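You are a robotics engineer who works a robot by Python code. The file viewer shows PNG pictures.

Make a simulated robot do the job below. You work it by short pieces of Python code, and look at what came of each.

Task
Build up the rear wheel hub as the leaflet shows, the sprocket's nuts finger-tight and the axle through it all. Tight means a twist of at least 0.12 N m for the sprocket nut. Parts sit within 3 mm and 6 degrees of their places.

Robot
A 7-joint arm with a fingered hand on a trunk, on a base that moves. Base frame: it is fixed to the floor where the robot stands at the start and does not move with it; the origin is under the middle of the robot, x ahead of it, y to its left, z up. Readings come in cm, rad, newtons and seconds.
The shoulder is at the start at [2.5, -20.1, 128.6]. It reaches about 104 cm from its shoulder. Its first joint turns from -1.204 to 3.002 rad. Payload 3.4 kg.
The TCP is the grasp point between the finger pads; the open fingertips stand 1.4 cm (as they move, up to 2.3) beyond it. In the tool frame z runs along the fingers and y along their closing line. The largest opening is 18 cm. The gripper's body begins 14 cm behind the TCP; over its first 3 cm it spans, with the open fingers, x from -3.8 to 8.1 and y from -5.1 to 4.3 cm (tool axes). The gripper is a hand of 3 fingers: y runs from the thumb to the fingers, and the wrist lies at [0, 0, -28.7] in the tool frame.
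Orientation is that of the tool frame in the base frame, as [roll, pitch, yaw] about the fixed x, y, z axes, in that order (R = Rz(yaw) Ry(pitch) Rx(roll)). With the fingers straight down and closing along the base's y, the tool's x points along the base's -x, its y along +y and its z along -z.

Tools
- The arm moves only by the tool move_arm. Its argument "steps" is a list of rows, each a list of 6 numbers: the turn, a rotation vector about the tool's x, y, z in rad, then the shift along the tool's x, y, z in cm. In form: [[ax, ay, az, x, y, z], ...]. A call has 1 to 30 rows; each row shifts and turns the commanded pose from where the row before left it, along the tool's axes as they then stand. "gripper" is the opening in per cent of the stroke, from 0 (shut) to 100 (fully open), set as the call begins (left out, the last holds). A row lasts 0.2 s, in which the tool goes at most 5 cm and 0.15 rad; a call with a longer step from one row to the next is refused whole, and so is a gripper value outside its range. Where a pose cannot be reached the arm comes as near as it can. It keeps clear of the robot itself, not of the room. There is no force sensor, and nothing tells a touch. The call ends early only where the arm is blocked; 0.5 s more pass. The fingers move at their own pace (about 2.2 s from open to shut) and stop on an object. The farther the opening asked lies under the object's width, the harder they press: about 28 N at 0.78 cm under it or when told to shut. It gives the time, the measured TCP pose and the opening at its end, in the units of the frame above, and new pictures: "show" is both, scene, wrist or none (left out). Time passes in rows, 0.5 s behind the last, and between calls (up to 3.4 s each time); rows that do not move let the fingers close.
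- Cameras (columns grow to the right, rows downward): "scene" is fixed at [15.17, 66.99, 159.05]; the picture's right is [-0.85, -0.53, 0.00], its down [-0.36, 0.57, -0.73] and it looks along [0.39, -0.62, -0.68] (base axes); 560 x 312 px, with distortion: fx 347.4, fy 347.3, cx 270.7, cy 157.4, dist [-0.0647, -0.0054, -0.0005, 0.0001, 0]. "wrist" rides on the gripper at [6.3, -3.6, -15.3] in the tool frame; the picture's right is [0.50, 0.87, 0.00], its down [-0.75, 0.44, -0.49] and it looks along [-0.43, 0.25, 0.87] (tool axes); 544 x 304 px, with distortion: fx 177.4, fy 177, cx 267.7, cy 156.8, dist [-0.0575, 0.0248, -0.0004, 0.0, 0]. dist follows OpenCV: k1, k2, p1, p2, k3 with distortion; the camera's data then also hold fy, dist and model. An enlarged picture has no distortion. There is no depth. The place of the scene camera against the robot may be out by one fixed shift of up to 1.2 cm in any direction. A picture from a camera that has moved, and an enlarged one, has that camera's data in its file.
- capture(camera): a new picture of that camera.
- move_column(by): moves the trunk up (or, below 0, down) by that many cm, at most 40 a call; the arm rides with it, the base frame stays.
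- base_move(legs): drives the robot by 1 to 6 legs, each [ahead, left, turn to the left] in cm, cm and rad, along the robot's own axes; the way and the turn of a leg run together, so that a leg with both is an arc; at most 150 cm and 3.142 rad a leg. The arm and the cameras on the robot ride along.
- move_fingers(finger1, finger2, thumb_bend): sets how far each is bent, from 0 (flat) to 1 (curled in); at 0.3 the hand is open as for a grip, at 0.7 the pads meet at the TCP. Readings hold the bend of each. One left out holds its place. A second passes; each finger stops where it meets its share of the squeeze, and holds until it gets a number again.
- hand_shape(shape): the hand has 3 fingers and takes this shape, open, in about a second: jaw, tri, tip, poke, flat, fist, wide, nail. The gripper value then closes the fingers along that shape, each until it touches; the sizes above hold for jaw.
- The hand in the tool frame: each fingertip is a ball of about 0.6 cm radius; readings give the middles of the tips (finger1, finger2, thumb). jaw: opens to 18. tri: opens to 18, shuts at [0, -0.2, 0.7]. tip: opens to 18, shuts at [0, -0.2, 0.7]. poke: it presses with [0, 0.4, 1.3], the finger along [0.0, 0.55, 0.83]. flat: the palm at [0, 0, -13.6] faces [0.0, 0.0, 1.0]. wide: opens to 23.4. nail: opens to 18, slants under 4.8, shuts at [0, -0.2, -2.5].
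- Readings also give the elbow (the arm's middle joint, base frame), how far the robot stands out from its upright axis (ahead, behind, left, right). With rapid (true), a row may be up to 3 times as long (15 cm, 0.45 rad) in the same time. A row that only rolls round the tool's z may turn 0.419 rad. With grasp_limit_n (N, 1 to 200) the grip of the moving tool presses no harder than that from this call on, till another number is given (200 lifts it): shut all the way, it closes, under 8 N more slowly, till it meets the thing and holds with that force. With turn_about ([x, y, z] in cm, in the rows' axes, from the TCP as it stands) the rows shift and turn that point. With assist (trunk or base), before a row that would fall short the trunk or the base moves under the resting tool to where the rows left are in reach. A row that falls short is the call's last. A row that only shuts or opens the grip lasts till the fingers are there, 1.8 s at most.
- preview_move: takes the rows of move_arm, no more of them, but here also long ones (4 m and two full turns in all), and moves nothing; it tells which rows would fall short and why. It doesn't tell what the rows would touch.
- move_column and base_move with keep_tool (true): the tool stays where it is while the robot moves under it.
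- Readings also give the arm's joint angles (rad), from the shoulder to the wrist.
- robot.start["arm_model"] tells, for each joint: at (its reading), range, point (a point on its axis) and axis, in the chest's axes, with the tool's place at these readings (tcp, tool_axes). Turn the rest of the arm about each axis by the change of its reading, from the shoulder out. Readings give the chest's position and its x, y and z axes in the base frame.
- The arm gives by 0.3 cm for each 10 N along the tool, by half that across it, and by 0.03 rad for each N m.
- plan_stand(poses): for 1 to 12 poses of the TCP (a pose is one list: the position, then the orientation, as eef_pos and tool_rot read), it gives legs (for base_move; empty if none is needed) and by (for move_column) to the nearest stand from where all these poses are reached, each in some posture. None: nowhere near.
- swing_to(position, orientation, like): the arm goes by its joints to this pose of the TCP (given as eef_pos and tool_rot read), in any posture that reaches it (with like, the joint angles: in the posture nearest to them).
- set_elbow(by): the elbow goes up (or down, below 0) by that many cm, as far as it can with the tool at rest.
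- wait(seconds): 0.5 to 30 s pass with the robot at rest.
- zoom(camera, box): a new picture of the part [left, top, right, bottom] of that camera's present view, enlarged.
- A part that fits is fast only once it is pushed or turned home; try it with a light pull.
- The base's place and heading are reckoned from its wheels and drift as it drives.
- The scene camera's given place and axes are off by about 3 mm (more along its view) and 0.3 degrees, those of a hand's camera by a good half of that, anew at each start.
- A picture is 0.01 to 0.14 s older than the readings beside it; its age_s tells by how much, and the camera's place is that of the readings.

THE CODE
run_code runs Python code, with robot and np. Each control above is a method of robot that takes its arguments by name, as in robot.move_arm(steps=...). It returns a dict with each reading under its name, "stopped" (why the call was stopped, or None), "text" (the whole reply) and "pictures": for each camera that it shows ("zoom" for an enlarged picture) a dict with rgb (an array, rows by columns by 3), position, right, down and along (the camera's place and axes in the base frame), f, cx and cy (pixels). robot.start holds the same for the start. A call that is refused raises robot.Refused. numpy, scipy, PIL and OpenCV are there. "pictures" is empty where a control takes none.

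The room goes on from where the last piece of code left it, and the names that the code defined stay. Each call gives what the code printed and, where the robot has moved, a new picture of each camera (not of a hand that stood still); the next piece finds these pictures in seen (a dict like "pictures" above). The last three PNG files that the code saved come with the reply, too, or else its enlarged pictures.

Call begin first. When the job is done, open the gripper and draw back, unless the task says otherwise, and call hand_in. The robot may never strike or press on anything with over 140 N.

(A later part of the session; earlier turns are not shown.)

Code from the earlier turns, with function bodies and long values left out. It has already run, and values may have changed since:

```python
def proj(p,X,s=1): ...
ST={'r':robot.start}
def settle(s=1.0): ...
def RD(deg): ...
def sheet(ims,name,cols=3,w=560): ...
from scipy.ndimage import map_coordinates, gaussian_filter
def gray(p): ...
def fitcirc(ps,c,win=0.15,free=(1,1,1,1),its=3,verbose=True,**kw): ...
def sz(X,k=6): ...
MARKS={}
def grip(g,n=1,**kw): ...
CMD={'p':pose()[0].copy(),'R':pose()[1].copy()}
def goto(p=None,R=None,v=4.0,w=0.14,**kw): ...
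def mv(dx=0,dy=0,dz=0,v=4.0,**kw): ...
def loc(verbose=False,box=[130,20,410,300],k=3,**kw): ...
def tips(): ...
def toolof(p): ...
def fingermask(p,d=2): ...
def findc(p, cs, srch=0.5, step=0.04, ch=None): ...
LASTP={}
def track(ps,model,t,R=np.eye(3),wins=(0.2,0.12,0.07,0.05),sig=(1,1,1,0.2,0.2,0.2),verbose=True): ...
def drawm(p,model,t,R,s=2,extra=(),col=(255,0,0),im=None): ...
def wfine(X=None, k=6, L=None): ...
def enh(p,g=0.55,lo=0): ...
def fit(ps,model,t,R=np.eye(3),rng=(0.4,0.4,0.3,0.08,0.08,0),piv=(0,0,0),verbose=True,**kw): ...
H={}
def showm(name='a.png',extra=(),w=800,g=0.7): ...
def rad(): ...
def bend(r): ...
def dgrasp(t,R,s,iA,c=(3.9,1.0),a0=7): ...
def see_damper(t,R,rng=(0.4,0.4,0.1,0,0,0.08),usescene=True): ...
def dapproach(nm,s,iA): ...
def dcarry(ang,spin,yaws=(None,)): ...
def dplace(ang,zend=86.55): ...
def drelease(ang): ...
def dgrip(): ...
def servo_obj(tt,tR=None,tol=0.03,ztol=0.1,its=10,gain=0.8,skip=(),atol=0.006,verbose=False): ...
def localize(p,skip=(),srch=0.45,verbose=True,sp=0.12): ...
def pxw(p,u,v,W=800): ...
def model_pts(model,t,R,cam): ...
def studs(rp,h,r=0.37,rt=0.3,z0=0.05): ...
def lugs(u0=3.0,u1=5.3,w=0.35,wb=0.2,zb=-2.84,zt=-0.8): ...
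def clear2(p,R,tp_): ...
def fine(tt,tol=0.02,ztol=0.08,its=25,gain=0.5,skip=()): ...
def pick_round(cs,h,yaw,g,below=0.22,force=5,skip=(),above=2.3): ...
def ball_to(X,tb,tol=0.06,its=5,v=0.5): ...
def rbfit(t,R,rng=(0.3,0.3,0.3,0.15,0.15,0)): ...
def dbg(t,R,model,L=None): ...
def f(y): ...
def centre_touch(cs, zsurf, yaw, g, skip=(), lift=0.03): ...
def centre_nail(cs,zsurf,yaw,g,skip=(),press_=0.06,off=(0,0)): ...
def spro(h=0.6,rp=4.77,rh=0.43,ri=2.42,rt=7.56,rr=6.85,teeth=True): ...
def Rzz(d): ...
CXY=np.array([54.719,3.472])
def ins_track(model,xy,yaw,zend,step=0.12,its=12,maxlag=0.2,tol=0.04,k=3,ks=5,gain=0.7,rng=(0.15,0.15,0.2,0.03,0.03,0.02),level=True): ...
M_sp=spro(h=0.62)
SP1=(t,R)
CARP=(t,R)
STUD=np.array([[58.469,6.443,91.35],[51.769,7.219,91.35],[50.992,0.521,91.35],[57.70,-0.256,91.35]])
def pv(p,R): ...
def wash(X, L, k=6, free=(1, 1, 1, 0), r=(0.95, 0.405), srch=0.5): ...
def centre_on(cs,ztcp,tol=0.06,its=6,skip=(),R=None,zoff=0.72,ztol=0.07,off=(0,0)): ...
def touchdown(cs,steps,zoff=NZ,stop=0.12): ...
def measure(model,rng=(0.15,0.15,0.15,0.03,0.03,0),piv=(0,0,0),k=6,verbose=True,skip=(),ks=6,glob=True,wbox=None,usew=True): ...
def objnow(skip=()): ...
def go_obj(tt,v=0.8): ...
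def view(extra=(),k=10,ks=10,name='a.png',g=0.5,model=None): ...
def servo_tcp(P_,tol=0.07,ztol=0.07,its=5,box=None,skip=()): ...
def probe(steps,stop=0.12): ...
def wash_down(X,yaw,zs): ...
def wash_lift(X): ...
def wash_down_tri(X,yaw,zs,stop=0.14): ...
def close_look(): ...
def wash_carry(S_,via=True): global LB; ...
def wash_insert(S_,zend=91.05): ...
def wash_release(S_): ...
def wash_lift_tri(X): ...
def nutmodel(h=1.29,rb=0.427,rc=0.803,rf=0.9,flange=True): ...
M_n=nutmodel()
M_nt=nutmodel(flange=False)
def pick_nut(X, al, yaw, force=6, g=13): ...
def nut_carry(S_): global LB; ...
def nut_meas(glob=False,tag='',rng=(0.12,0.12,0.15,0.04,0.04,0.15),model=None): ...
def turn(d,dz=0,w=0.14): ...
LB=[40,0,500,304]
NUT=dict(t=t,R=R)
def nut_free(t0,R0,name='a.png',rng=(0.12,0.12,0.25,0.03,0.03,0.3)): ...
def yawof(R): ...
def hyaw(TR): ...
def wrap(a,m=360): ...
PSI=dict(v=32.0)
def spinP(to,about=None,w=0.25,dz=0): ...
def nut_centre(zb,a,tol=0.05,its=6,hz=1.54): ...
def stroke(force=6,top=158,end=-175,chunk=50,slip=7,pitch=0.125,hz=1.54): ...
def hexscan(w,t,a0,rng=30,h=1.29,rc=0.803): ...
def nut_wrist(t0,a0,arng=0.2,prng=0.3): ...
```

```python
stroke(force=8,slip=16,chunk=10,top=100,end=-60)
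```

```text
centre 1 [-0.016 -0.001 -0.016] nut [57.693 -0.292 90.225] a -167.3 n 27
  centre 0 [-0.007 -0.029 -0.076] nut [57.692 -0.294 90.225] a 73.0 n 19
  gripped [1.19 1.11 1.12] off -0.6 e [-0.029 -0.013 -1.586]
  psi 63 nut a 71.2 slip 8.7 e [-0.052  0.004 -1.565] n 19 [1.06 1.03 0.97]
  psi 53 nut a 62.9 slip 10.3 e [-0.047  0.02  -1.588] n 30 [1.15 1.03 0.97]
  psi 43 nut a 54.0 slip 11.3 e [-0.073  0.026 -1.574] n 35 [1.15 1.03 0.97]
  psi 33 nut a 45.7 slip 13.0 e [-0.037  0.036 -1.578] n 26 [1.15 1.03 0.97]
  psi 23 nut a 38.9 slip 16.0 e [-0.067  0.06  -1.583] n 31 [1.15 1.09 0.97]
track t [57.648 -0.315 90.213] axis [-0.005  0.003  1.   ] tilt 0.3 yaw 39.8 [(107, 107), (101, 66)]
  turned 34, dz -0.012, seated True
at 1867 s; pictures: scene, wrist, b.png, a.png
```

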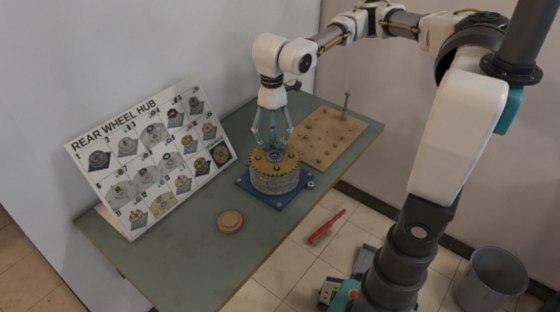

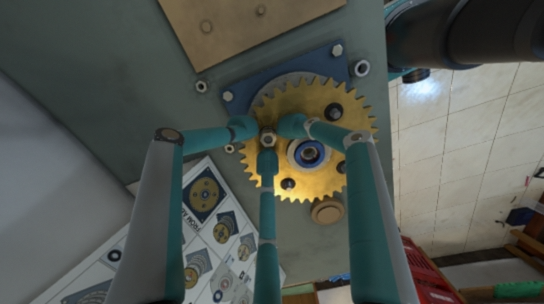

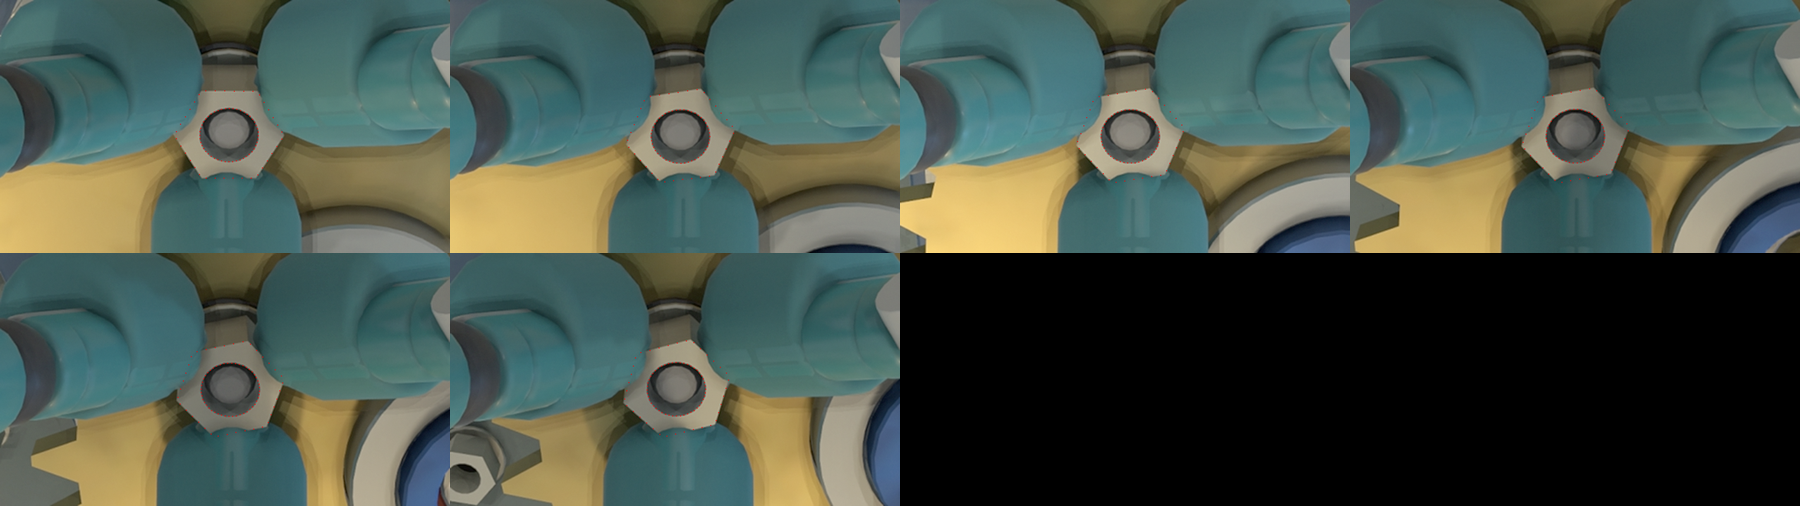

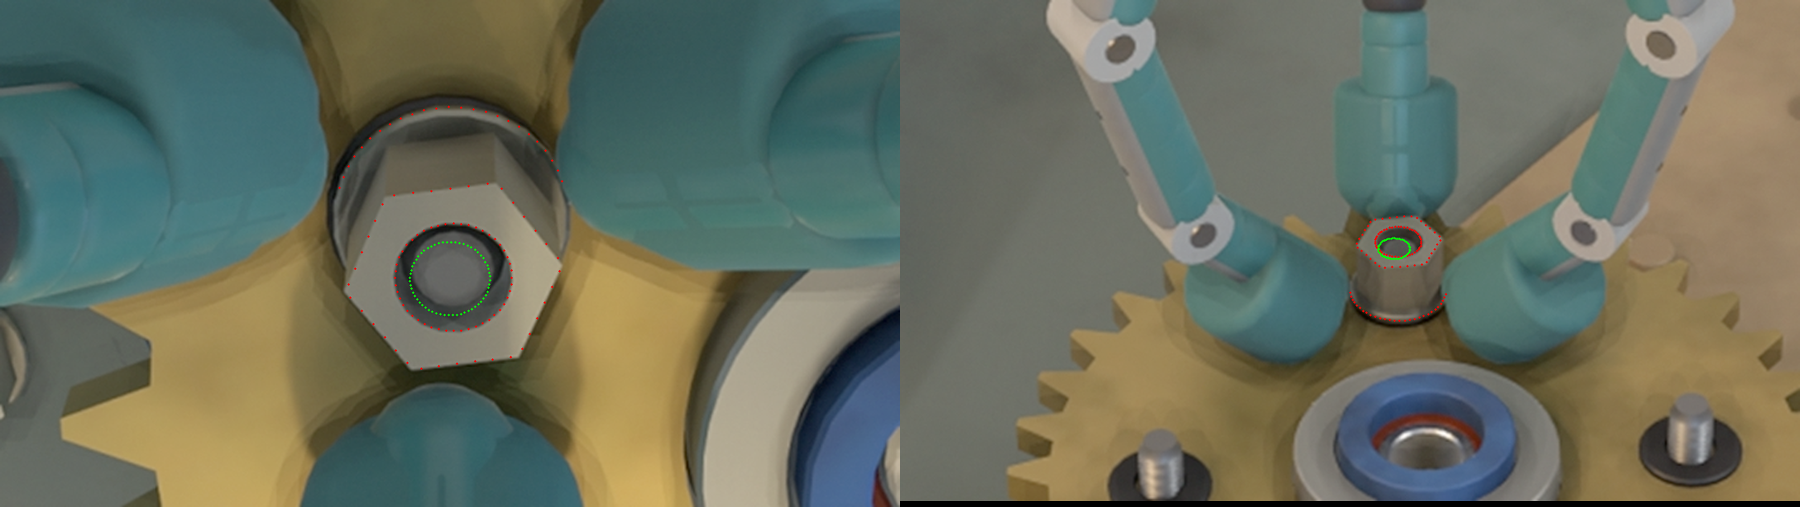

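```python
NUTS={3:(NUT['t'].copy(),yawof(NUT['R']))}
def survey(name='a.png'):
    global LB,CARP,CXY,STUD
    mv(dz=95.5-CMD['p'][2],v=1.5);grip(60);goto([54.9,3.8,95.5],RD(32),v=2);PSI['v']=32;settle(1.0);LB=[40,0,500,304]
    L=loc(box=LB);c=np.r_[CXY,90.8];w=wfine(c,3.3,L=L);s=sz(c,7)
    M=[('c',1.18,2.37,'all'),('c',1.61,1.58,'all'),('c',1.61,1.035,'all')]+[('o',(4.774*np.cos(a),4.774*np.sin(a),0),[('c',1.84,0.295,'all',24),('s',0.85,1.67,0.37)]) for k,a in enumerate(np.radians([45,135,225,315])) if k not in NUTS]
    t,R=fit([w,s],M,CARP[0],CARP[1],(0.15,0.15,0.04,0.005,0.005,0.04));CARP=(t,R);CXY=t[:2].copy()
    STUD=np.array([(t+R@[4.774*np.cos(a),4.774*np.sin(a),1.84]) for a in np.radians([45,135,225,315])])
    for k in range(4):
        if k in NUTS: continue
        w2=wfine(STUD[k],8,L=L);s2=sz(STUD[k],10);c=fitcirc([w2,s2],[*STUD[k][:2],91.35,0.295],0.05,free=(1,1,0,0),verbose=False);print(k,STUD[k],c[:2]);STUD[k]=c[:3]
    t2,R2=fit([w,s],M_sp,SP1[0],SP1[1],(0.15,0.15,0.04,0.005,0.005,0.04))
    if name: sheet([drawm(enh(p,0.8),M,t,R) for p in (w,s)],name,2,950)
    LASTP.update(L=L,w=w,s=s)
survey()
```

```text
track t [54.717  3.447 89.486] axis [-0.001  0.003  1.   ] tilt 0.2 yaw -7.2 [(277, 212), (284, 238)]
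0 [58.488  6.377 91.322] [58.49   6.388]
1 [51.79   7.225 91.312] [51.784  7.229]
2 [50.942  0.527 91.331] [50.951  0.536]
track t [54.717  3.432 89.502] axis [-0.  0.  1.] tilt 0.0 yaw -7.9 [(314, 210), (357, 252)]
at 1871 s; pictures: scene, wrist, a.png
```

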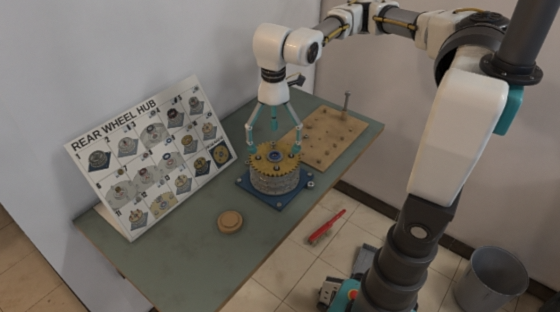

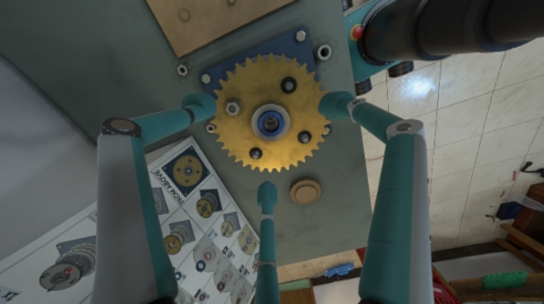

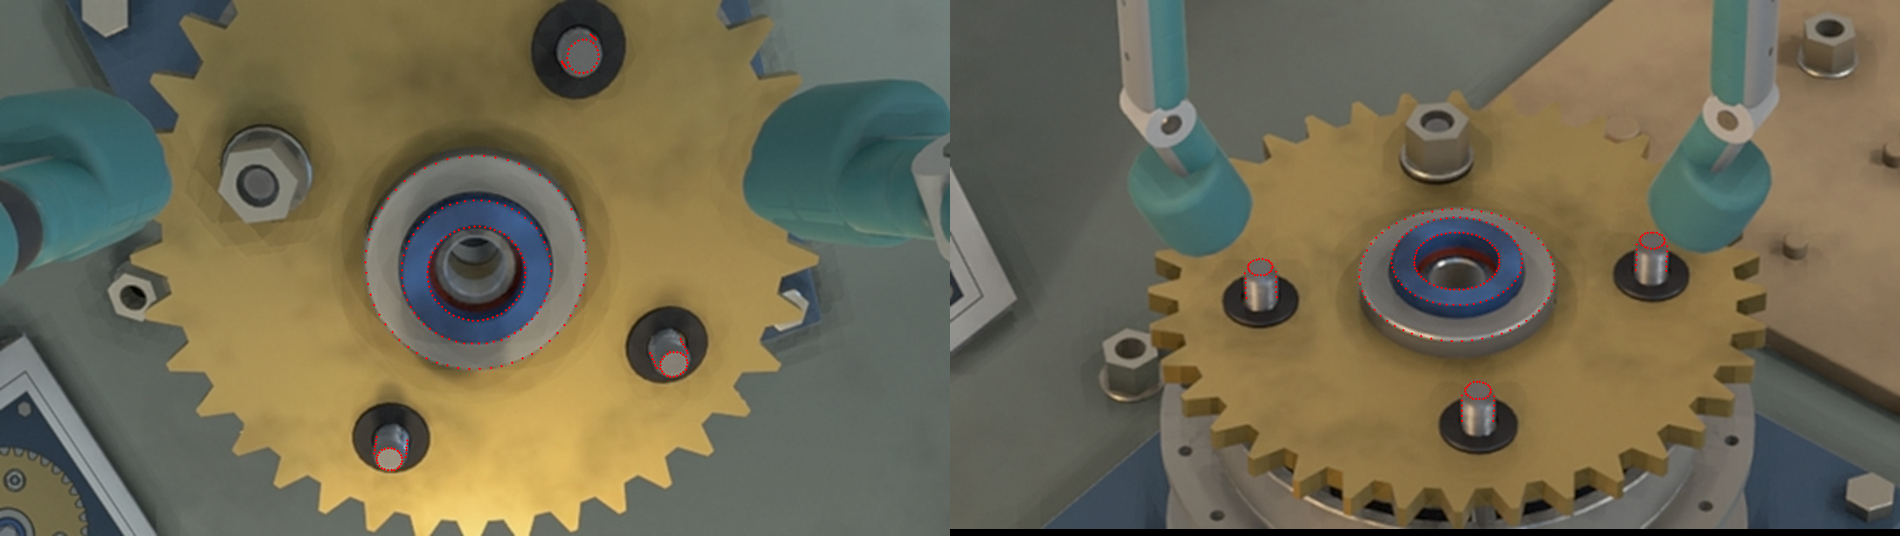

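```python
def nut_look(X,yaw=32,dz=4.1,g=25):
    global LB
    LB=[40,0,500,304];grip(g);goto([*X[:2],max(CMD['p'][2],96)],RD(yaw),v=3);goto([*X[:2],X[2]+dz],v=2.5);settle(0.8)
    L=loc(True,box=LB);w=wfine(X-[0,0,0.5],8,L=L);s=sz(X-[0,0,0.5],12)
    d,sc=findc(w,[(*X,0.427)],0.4);t=np.array(X)+[*d,-1.29];a=hexscan(w,t,30,30)
    t,R=track([w],M_n,t,Rzz(a),wins=(0.04,0.03),sig=(0.05,0.05,1e-5,1e-5,1e-5,0.03))
    sheet([drawm(enh(p,0.7),M_n,t,R) for p in (w,s)],'a.png',2,900);return t+[0,0,1.29],yawof(R)
mv(dz=1.5)
N2,a2=nut_look(np.array([55.96,-19.33,82.21]));print(N2,a2)
```

```text
loc n=8 (nut3,nut2,peg0,peg1,pg5,pg6,b4) med 0.25 px d [-0.046  0.027  0.186] [-0.151 -0.074 -0.093]
track t [ 55.946 -19.273  80.92 ] axis [-0. -0.  1.] tilt 0.0 yaw 6.1 [(110, 110)]
[ 55.946 -19.273  82.21 ] 6.114694319315304
at 1878 s; pictures: scene, wrist, a.png
```

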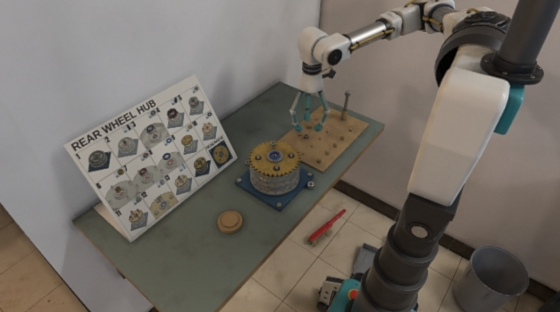

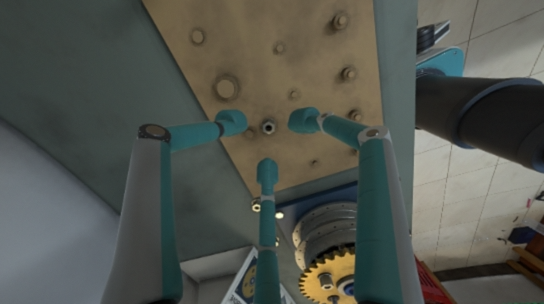

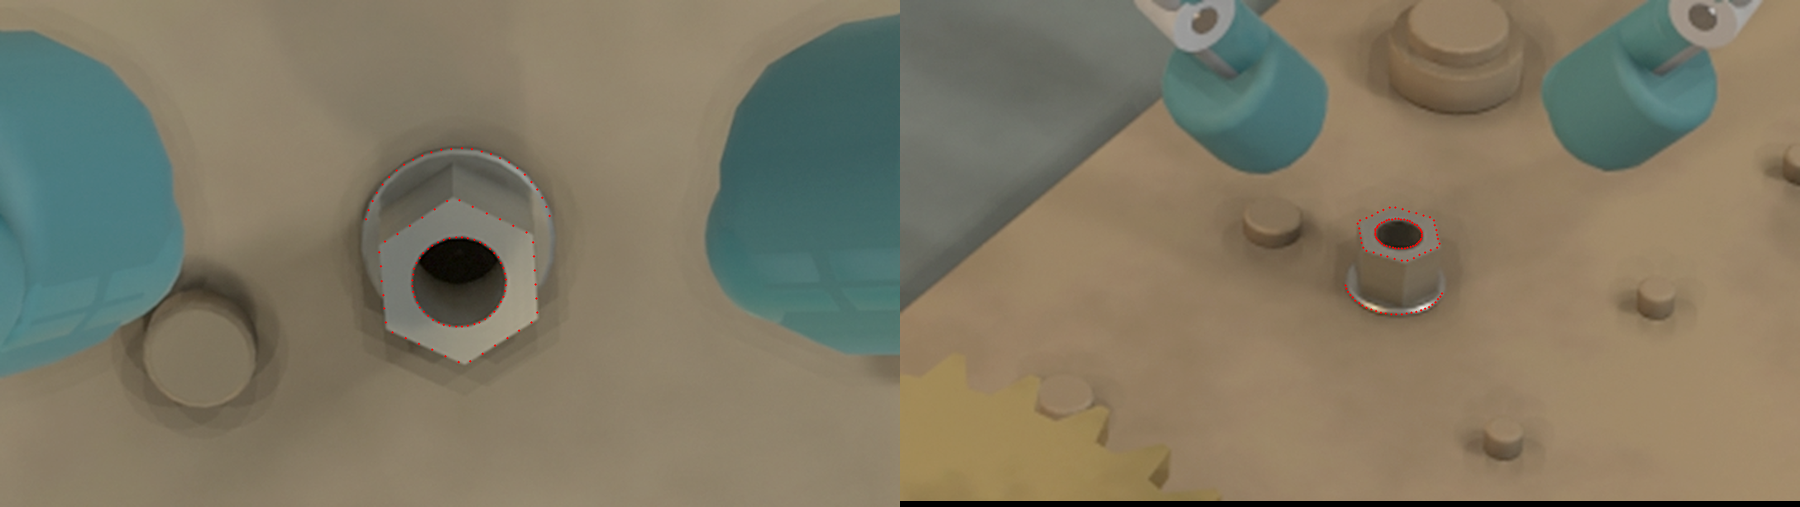

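```python
OLDM['nut2']=MARKS.pop('nut2')
pick_nut(N2,a2,a2,g=12)
print(rad())
def nut_carry(S_):
    global LB
    mv(dz=3,v=1.0);mv(dz=97-CMD['p'][2],v=2.5);print(rad())
    goto([S_[0]+0.15,S_[1]+0.35,97],v=2.5);goto(R=RD(32),w=0.1);PSI['v']=32;mv(dz=-2.7,v=1);settle(0.8);print(rad())
    LB=[40,0,500,304]
    t,R=measure(M_n,rng=(0.2,0.2,0.15,0.05,0.05,0.08),piv=(0,0,0.8),k=8,ks=10);print(H['t'],H['R'][:,2],H['L']['nloc'])
    ims=[drawm(enh(p,0.7),M_n,t,R) for p in (H['w'],H['s'])]
    servo_obj([*S_[:2],91.8],tol=0.1,ztol=0.12,atol=0.03,its=4);fine([*S_[:2],91.55],tol=0.03,ztol=0.08,gain=0.6)
    ims+=view([(*S_,0.295)],name=None,g=0.7);sheet(ims,'a.png',2,900)
if rad().mean()>0.95: S_=STUD[1].copy();nut_carry(S_)
```

```text
centre 2 err [ 0.016 -0.019 -0.093] score 3.45 n 10 at [ 55.956 -19.273] zax [-0.004 -0.005]
  centre 6 err [ 0.002 -0.005  0.007] score 3.63 n 7 at [ 55.961 -19.278] zax [-0.003 -0.006]
[-0.005 -0.     1.533]
[1.18 1.2  1.05] [0.72 0.65 0.72]
[1.18 1.09 1.05]
[1.18 1.09 1.05]
[1.18 1.09 1.05]
[1.18 1.09 1.05]
[1.15 1.14 1.05]
track t [52.046  7.02  93.353] axis [0.035 0.002 0.999] tilt 2.0 yaw 30.9 [(73, 73), (68, 41)]
[ 0.028 -0.027  1.501] [-0.023 -0.016 -1.   ] 35
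  servo_obj 1 err [ 0.035 -0.052  0.024] ang 0.005
  fine 3 [ 0.006 -0.012 -0.047]
  obj [51.778  7.241 91.597]
at 1912 s; pictures: scene, wrist, b.png, a.png
```

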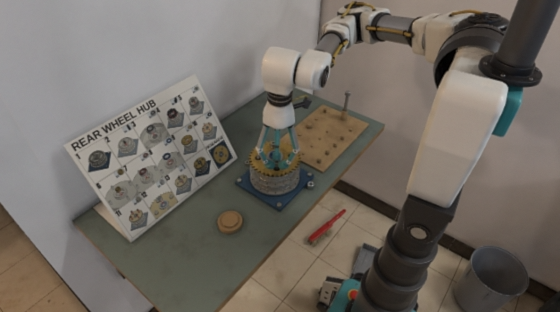

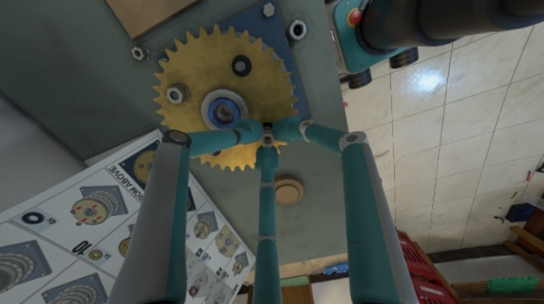

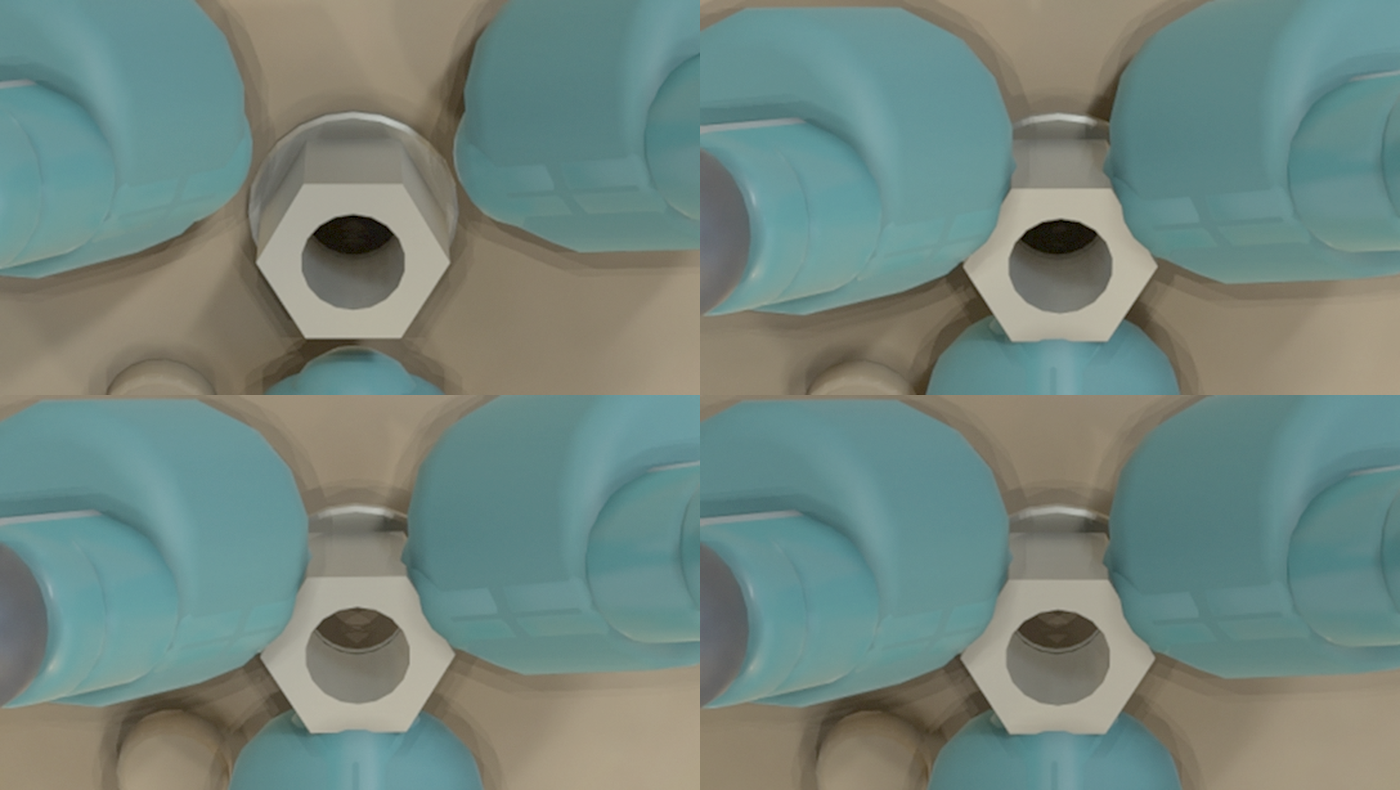

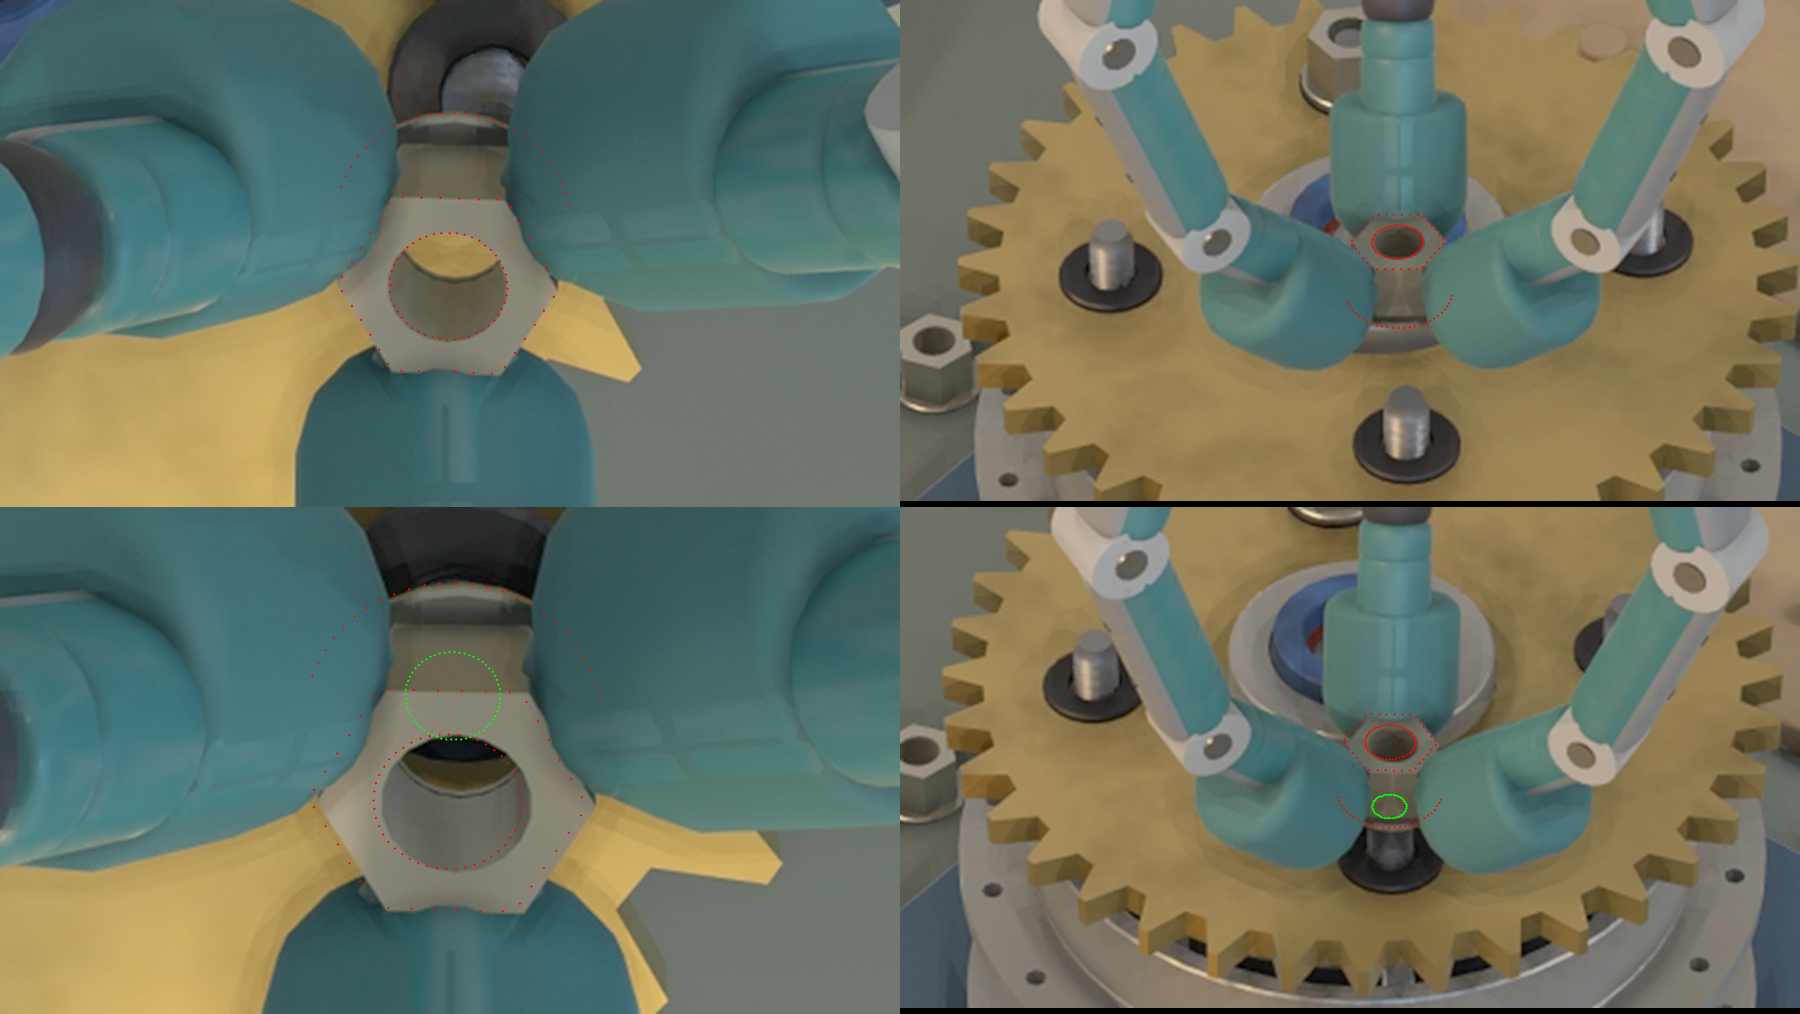

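```python
mv(dz=0.3,v=0.3);goto(R=RD(32),w=0.02);settle(0.6)
L=loc(box=LB);tp,TR=toolof(L);H['R']=TR.T@Rzz(32)
t,R=measure(M_n,rng=(0.2,0.2,0.1,0.01,0.01,0.08),piv=(0,0,0.8),k=8,ks=10);print(H['t'])
go_obj([*S_[:2],91.6],v=0.4);settle(0.5)
def nut_on():
    ins_track(M_n,S_[:2],None,90.6,step=0.11,its=16,maxlag=0.17,k=8,ks=10,rng=(0.1,0.1,0.15,0.015,0.015,0.05))
    showm(w=900,extra=[(*S_,0.295)]);print(rad(),tips()[:,2])
def ins_track(model,xy,yaw,zend,step=0.12,its=12,maxlag=0.2,tol=0.04,k=3,ks=5,gain=0.6,rng=(0.15,0.15,0.2,0.03,0.03,0.02),zfree=None):
    e0=None;nb=0
    for i in range(its):
        t,R=measure(model,rng=rng,k=k,ks=ks,glob=False,verbose=False);tp=toolof(H['L'])[0]
        e0=t[2]-CMD['p'][2] if e0 is None else e0
        lag=t[2]-CMD['p'][2]-e0;e=np.array(xy)-t[:2];ya=yawof(R)
        print('  it',i,'obj',t,'exy',e,'ax',R[:2,2],'yaw %.1f lag %.2f'%(ya,lag),'Ht',H['t'])
        if t[2]<zend+0.03: return True
        if i==its-1 or lag>maxlag+0.03: break
        dz=-min(step,t[2]-zend+0.03) if (np.linalg.norm(e)<tol*1.5 or 0.08<lag) else 0
        dy=0 if yaw is None or abs(yaw-ya)<0.2 else 0.6*(yaw-ya)
        goto(CMD['p']+[gain*e[0],gain*e[1],dz],Rzz(dy)@CMD['R'],v=0.3);settle(0.5)
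    return False
nut_on()
```

```text
track t [51.727  7.309 91.845] axis [0.012 0.006 1.   ] tilt 0.7 yaw 34.0 [(71, 70), (71, 51)]
[0.028 0.03  1.495]
  it 0 obj [51.784  7.281 91.643] exy [-0.    -0.052] ax [0.018 0.006] yaw 32.5 lag 0.00 Ht [0.021 0.021 1.489]
  it 1 obj [51.713  7.203 91.524] exy [0.071 0.026] ax [0.018 0.006] yaw 32.2 lag -0.01 Ht [0.045 0.029 1.497]
  it 2 obj [51.716  7.207 91.527] exy [0.068 0.022] ax [0.019 0.005] yaw 31.9 lag -0.01 Ht [0.045 0.032 1.496]
  it 3 obj [51.778  7.191 91.524] exy [0.006 0.037] ax [0.02  0.005] yaw 32.0 lag -0.01 Ht [0.042 0.036 1.513]
  it 4 obj [51.748  7.273 91.43 ] exy [ 0.036 -0.044] ax [0.02  0.006] yaw 32.3 lag 0.01 Ht [0.051 0.047 1.494]
  it 5 obj [51.826  7.238 91.318] exy [-0.042 -0.009] ax [0.019 0.007] yaw 32.6 lag 0.00 Ht [0.051 0.045 1.493]
  it 6 obj [51.832  7.319 91.2  ] exy [-0.048 -0.09 ] ax [0.025 0.014] yaw 32.4 lag -0.00 Ht [0.031 0.044 1.509]
  it 7 obj [51.778  7.193 91.203] exy [0.005 0.036] ax [0.03  0.013] yaw 31.8 lag -0.00 Ht [0.033 0.042 1.497]
  it 8 obj [51.757  7.25  91.095] exy [ 0.027 -0.022] ax [0.034 0.017] yaw 32.0 lag 0.00 Ht [0.043 0.047 1.516]
  it 9 obj [51.793  7.229 90.996] exy [-0.01 -0.  ] ax [0.036 0.019] yaw 31.9 lag 0.01 Ht [0.049 0.042 1.501]
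  it 10 obj [51.794  7.235 90.836] exy [-0.01  -0.006] ax [0.032 0.006] yaw 31.0 lag -0.04 Ht [0.066 0.038 1.501]
  it 11 obj [51.75   7.224 90.694] exy [0.033 0.005] ax [0.026 0.004] yaw 31.2 lag -0.07 Ht [0.081 0.058 1.511]
  it 12 obj [51.758  7.226 90.691] exy [0.026 0.003] ax [0.021 0.004] yaw 31.3 lag 0.04 Ht [0.086 0.08  1.476]
  it 13 obj [51.757  7.226 90.689] exy [0.027 0.003] ax [0.018 0.002] yaw 31.2 lag 0.15 Ht [0.085 0.083 1.436]
  it 14 obj [51.763  7.224 90.687] exy [0.021 0.005] ax [0.016 0.003] yaw 31.0 lag 0.25 Ht [0.106 0.087 1.431]
[1.17 1.14 1.03] [0.77 0.73 0.72]
at 1929 s; pictures: scene, wrist, a.png
```

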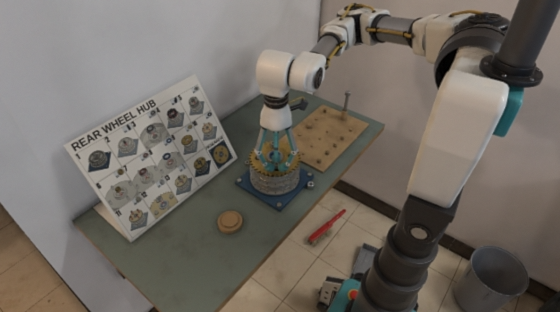

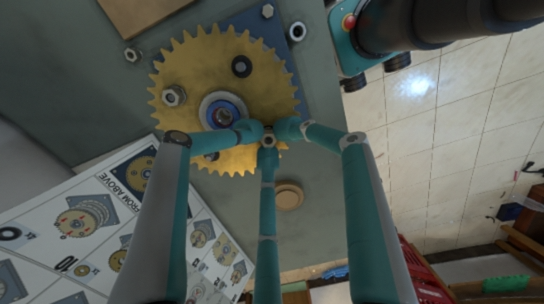

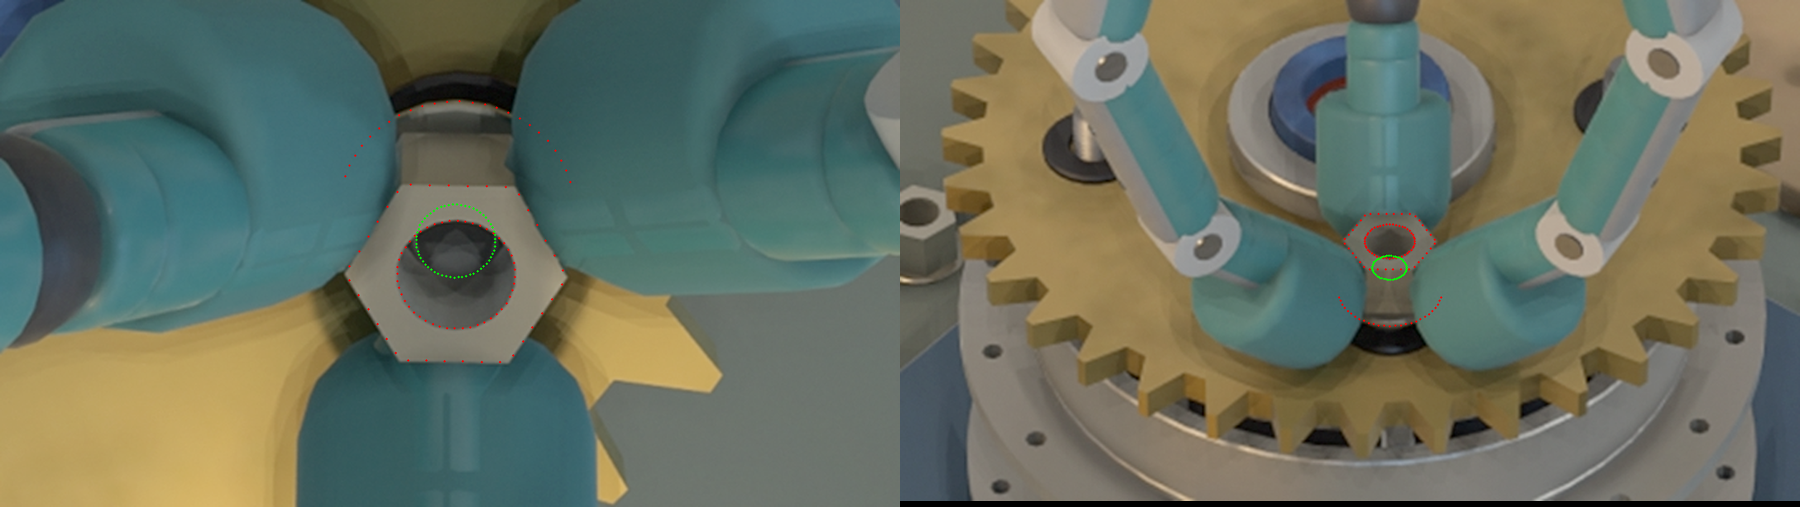

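```python
def lims():
    q7=np.degrees(ST['r']['joint angles'][6]);return PSI['v']+q7+166,PSI['v']+q7-166
def nut_start():
    mv(dz=0.14,v=0.2);top,end=lims();print('lims',top,end);z0=H['wt'][2]
    d=end-PSI['v']
    spinP(end,CMD['p']+CMD['R']@H['t'],w=0.14,dz=0.125*d/360);settle(0.5)
    t,a,tp,TR,w,L=nut_wrist(np.r_[S_[:2],z0+0.125*d/360],end+10,arng=0.4);print('  a %.1f'%a,t-tp,rad())
    piv=CMD['p']+np.r_[(t-tp)[:2],0]
    grip(12);settle(0.6);mv(dz=0.1,v=0.2);spinP(32,piv);settle(0.6)
    t,R=nut_free(t,Rzz(a),rng=(0.12,0.12,0.15,0.02,0.02,0.2));print('  dz',t[2]-z0,'expected',0.125*d/360)
nut_start()
```

```text
lims 174.50873039963625 -157.49126960036375
  a -155.7 [ 0.033  0.017 -1.431] [1.15 1.11 1.15]
track t [51.783  7.209 90.623] axis [ 0.002 -0.     1.   ] tilt 0.1 yaw -155.8 [(108, 105), (98, 86)]
  dz -0.06357508753224295 expected -0.06579557972234852
at 1941 s; pictures: scene, wrist, a.png
```

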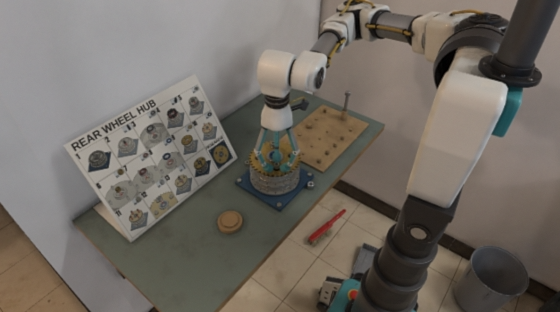

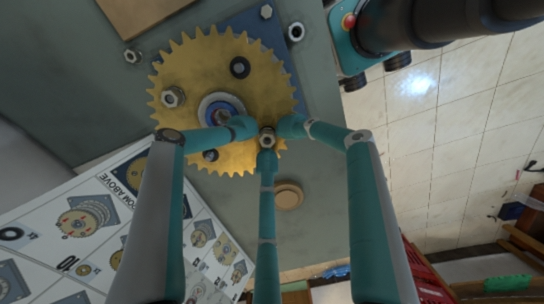

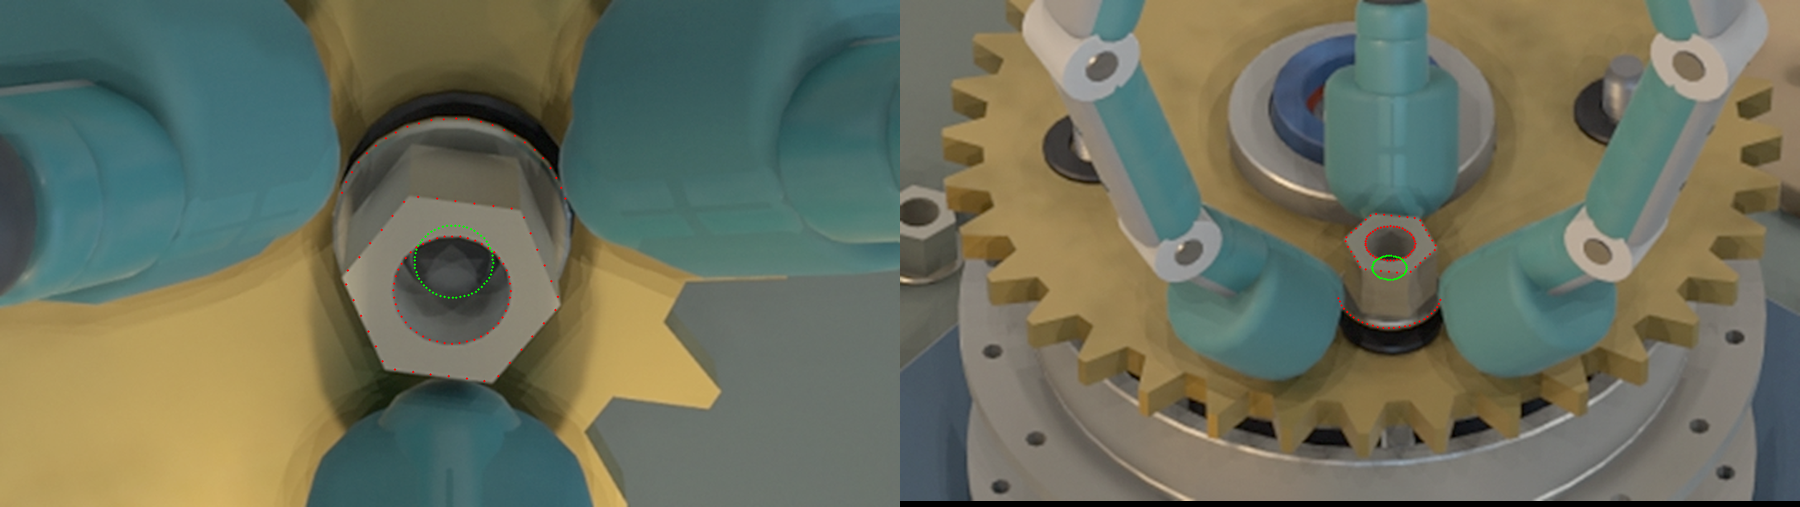

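```python
def stroke(force=8,top=None,end=None,chunk=None,slip=14,pitch=0.125,hz=1.54,verbose=True):
    tp_,en_=lims();top=tp_ if top is None else min(top,tp_);end=en_ if end is None else max(end,en_)
    zb=NUT['t'][2];a=yawof(NUT['R']);p0=top-(top-a)%60;xy=NUT['t'][:2].copy();S_[:2]=xy
    nut_centre(zb,a,0.08,3,hz);spinP(p0);t,a=nut_centre(zb,p0,hz=hz)
    grip(0,grasp_limit_n=force);settle(0.8)
    t,a,tp,TR,w,L=nut_wrist(np.r_[xy,zb],a);off=wrap(a-hyaw(TR));ims=[drawm(enh(w,0.7),M_nt,t,Rzz(a))];a00=a;seated=False;log=[];r0=rad()
    while PSI['v']>end+1:
        zn=zb+pitch*(a-a00)/360;ch=chunk or (100 if zn>90.31 else 20)
        d=max(-ch,end-PSI['v']);spinP(PSI['v']+d,w=0.2,dz=pitch*d/360);settle(0.5)
        t,a,tp,TR,w,L=nut_wrist(np.r_[xy,zb+pitch*(a+d-a00)/360],PSI['v']+off+20,arng=0.48);lagd=wrap(a-hyaw(TR)-off)
        log.append('%.0f:%.0f(%.1f)'%(PSI['v'],a,lagd));ims.append(drawm(enh(w,0.7),M_nt,t,Rzz(a)))
        if lagd>slip: seated=True;break
    print('  grip',r0,'psi:nut(slip)',' '.join(log),'e',t-tp)
    grip(12);settle(0.7);spinP(32);settle(0.6)
    t,R=nut_free(np.r_[t[:2],zb+pitch*(a-a00)/360],Rzz(a),name=None,rng=(0.1,0.1,0.12,0.02,0.02,0.2));print('  turned %.0f, dz %.3f, seated'%(a00-a,t[2]-zb),seated)
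    sheet(ims[-8:],'b.png',4,450);sheet([drawm(enh(p,0.7),M_n,t,R) for p in (NUT['w'],NUT['s'])],'a.png',2,900)
    return seated,a00-a,t[2]-zb
def rundown(n=6):
    for i in range(n):
        seated,da,dz=stroke()
        if seated or abs(dz+0.125*da/360)>0.04: break
rundown()
```

```text
centre 0 [ 0.033  0.023 -0.003] nut [51.793  7.213 90.623] a -155.8 n 31
  centre 0 [ 0.01  -0.028  0.009] nut [51.79   7.184 90.623] a 143.9 n 5
  grip [1.15 1.1  1.1 ] psi:nut(slip) 44:47(2.5) -56:-55(0.7) -156:-155(0.4) e [-0.017  0.013 -1.532]
track t [51.781  7.229 90.529] axis [ 0.01  -0.004  1.   ] tilt 0.6 yaw -154.5 [(109, 104), (102, 89)]
  turned 299, dz -0.094, seated False
  centre 1 [-0.021 -0.058 -0.002] nut [51.806  7.223 90.529] a -154.5 n 31
  centre 2 [ 0.039 -0.02  -0.017] nut [51.792  7.194 90.529] a 145.5 n 5
  grip [1.16 1.13 1.19] psi:nut(slip) 45:47(1.6) -55:-54(0.5) -155:-151(3.4) -157:-153(3.4) e [ 0.016  0.039 -1.607]
track t [51.774  7.228 90.43 ] axis [ 0.009 -0.002  1.   ] tilt 0.5 yaw -153.3 [(107, 105), (101, 98)]
  turned 299, dz -0.099, seated False
  centre 0 [-0.024  0.027 -0.076] nut [51.787  7.228 90.43 ] a -153.3 n 31
  centre 1 [ 0.011  0.022 -0.072] nut [51.77   7.192 90.43 ] a 146.7 n 5
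  grip [1.09 1.22 1.1 ] psi:nut(slip) 47:50(2.9) -53:-51(2.0) -153:-151(2.3) -157:-154(2.3) e [-0.037 -0.005 -1.568]
track t [51.785  7.234 90.32 ] axis [ 0.013 -0.007  1.   ] tilt 0.8 yaw -153.6 [(107, 102), (101, 87)]
  turned 301, dz -0.110, seated False
  centre 2 [ 0.003  0.052 -0.003] nut [51.807  7.233 90.32 ] a -154.1 n 31
  centre 0 [-0.001 -0.003  0.038] nut [51.784  7.199 90.32 ] a 145.9 n 5
  grip [1.04 1.   1.03] psi:nut(slip) 46:48(2.2) 26:28(2.0) 6:11(4.9) -14:-11(2.9) -34:-31(3.7) -54:-52(2.8) -74:-71(3.8) -94:-91(3.9) -114:-110(3.9) -134:-131(3.0) -154:-150(4.6) -157:-152(4.9) e [ 0.004 -0.008 -1.569]
track t [51.786  7.221 90.226] axis [ 0.008 -0.004  1.   ] tilt 0.5 yaw -151.3 [(108, 105), (100, 88)]
  turned 298, dz -0.094, seated False
  centre 0 [0.014 0.065 0.   ] nut [51.804  7.22  90.226] a -151.4 n 31
  centre 2 [0.04  0.017 0.062] nut [51.808  7.185 90.226] a 148.4 n 5
  grip [1.2  1.06 1.03] psi:nut(slip) 129:136(7.1) 109:114(5.9) 89:99(10.3) 69:92(23.6) e [-0.078  0.028 -1.586]
track t [51.822  7.185 90.21 ] axis [ 0.009 -0.008  1.   ] tilt 0.7 yaw 92.7 [(109, 104), (101, 83)]
  turned 56, dz -0.016, seated True
at 2056 s; pictures: scene, wrist, b.png, a.png
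```

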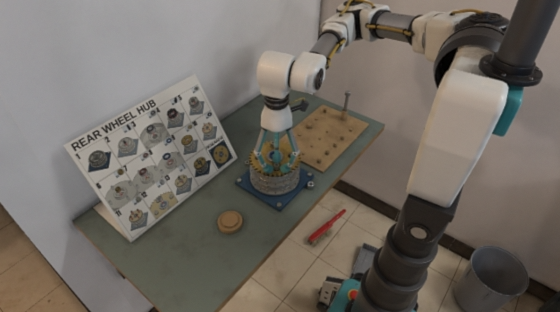

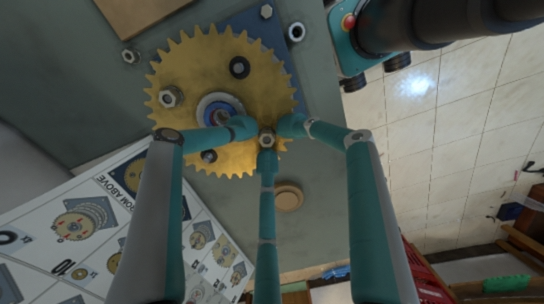

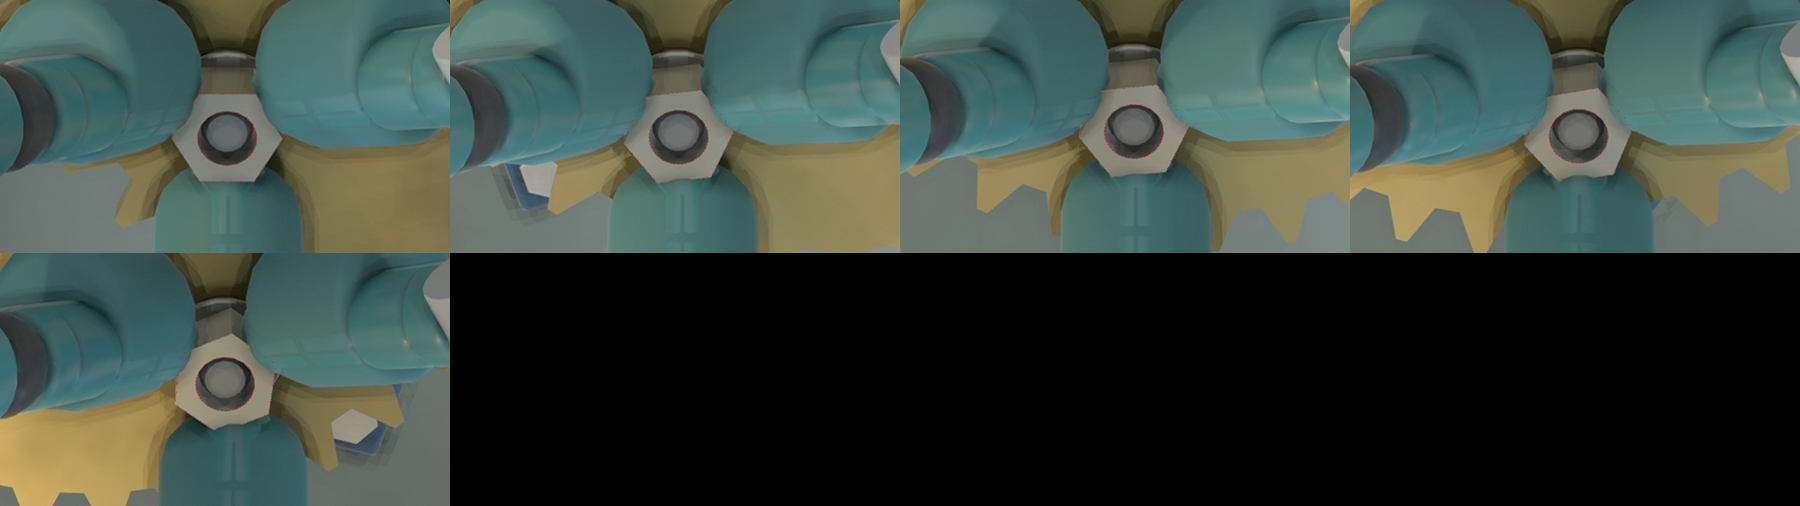

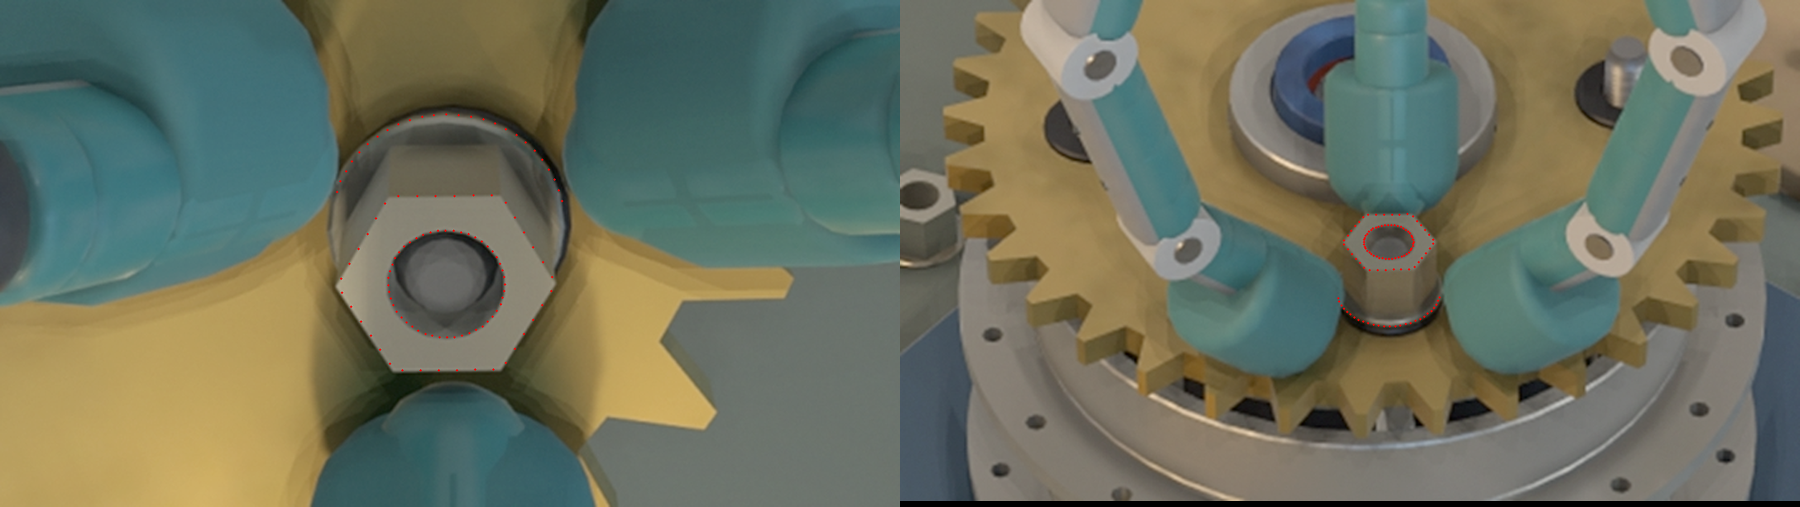

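```python
NUTS[1]=(NUT['t'].copy(),yawof(NUT['R']))
survey('b.png');mv(dz=1)
grip(14);N3,a3=nut_look(np.array([64.10,-7.87,81.41]),yaw=45,dz=5,g=14);print(N3,a3)
```

```text
track t [54.743  3.366 89.485] axis [-0.005  0.007  1.   ] tilt 0.5 yaw -7.6 [(239, 192), (252, 233)]
0 [58.526  6.279 91.324] [58.522  6.286]
2 [50.941  0.48  91.327] [50.942  0.492]
track t [54.739  3.36  89.503] axis [-0.001  0.     1.   ] tilt 0.0 yaw -8.4 [(315, 208), (359, 258)]
loc n=22 (b1,b2,collar,nut3,b4,bc2,bc3) med 0.09 px d [-0.066 -0.077  0.19 ] [ 0.505 -1.02   0.211]
track t [64.122 -7.838 80.12 ] axis [-0. -0.  1.] tilt 0.0 yaw 6.6 [(110, 110)]
[64.122 -7.838 81.41 ] 6.564011528239025
at 2068 s; pictures: scene, wrist, b.png, a.png
```

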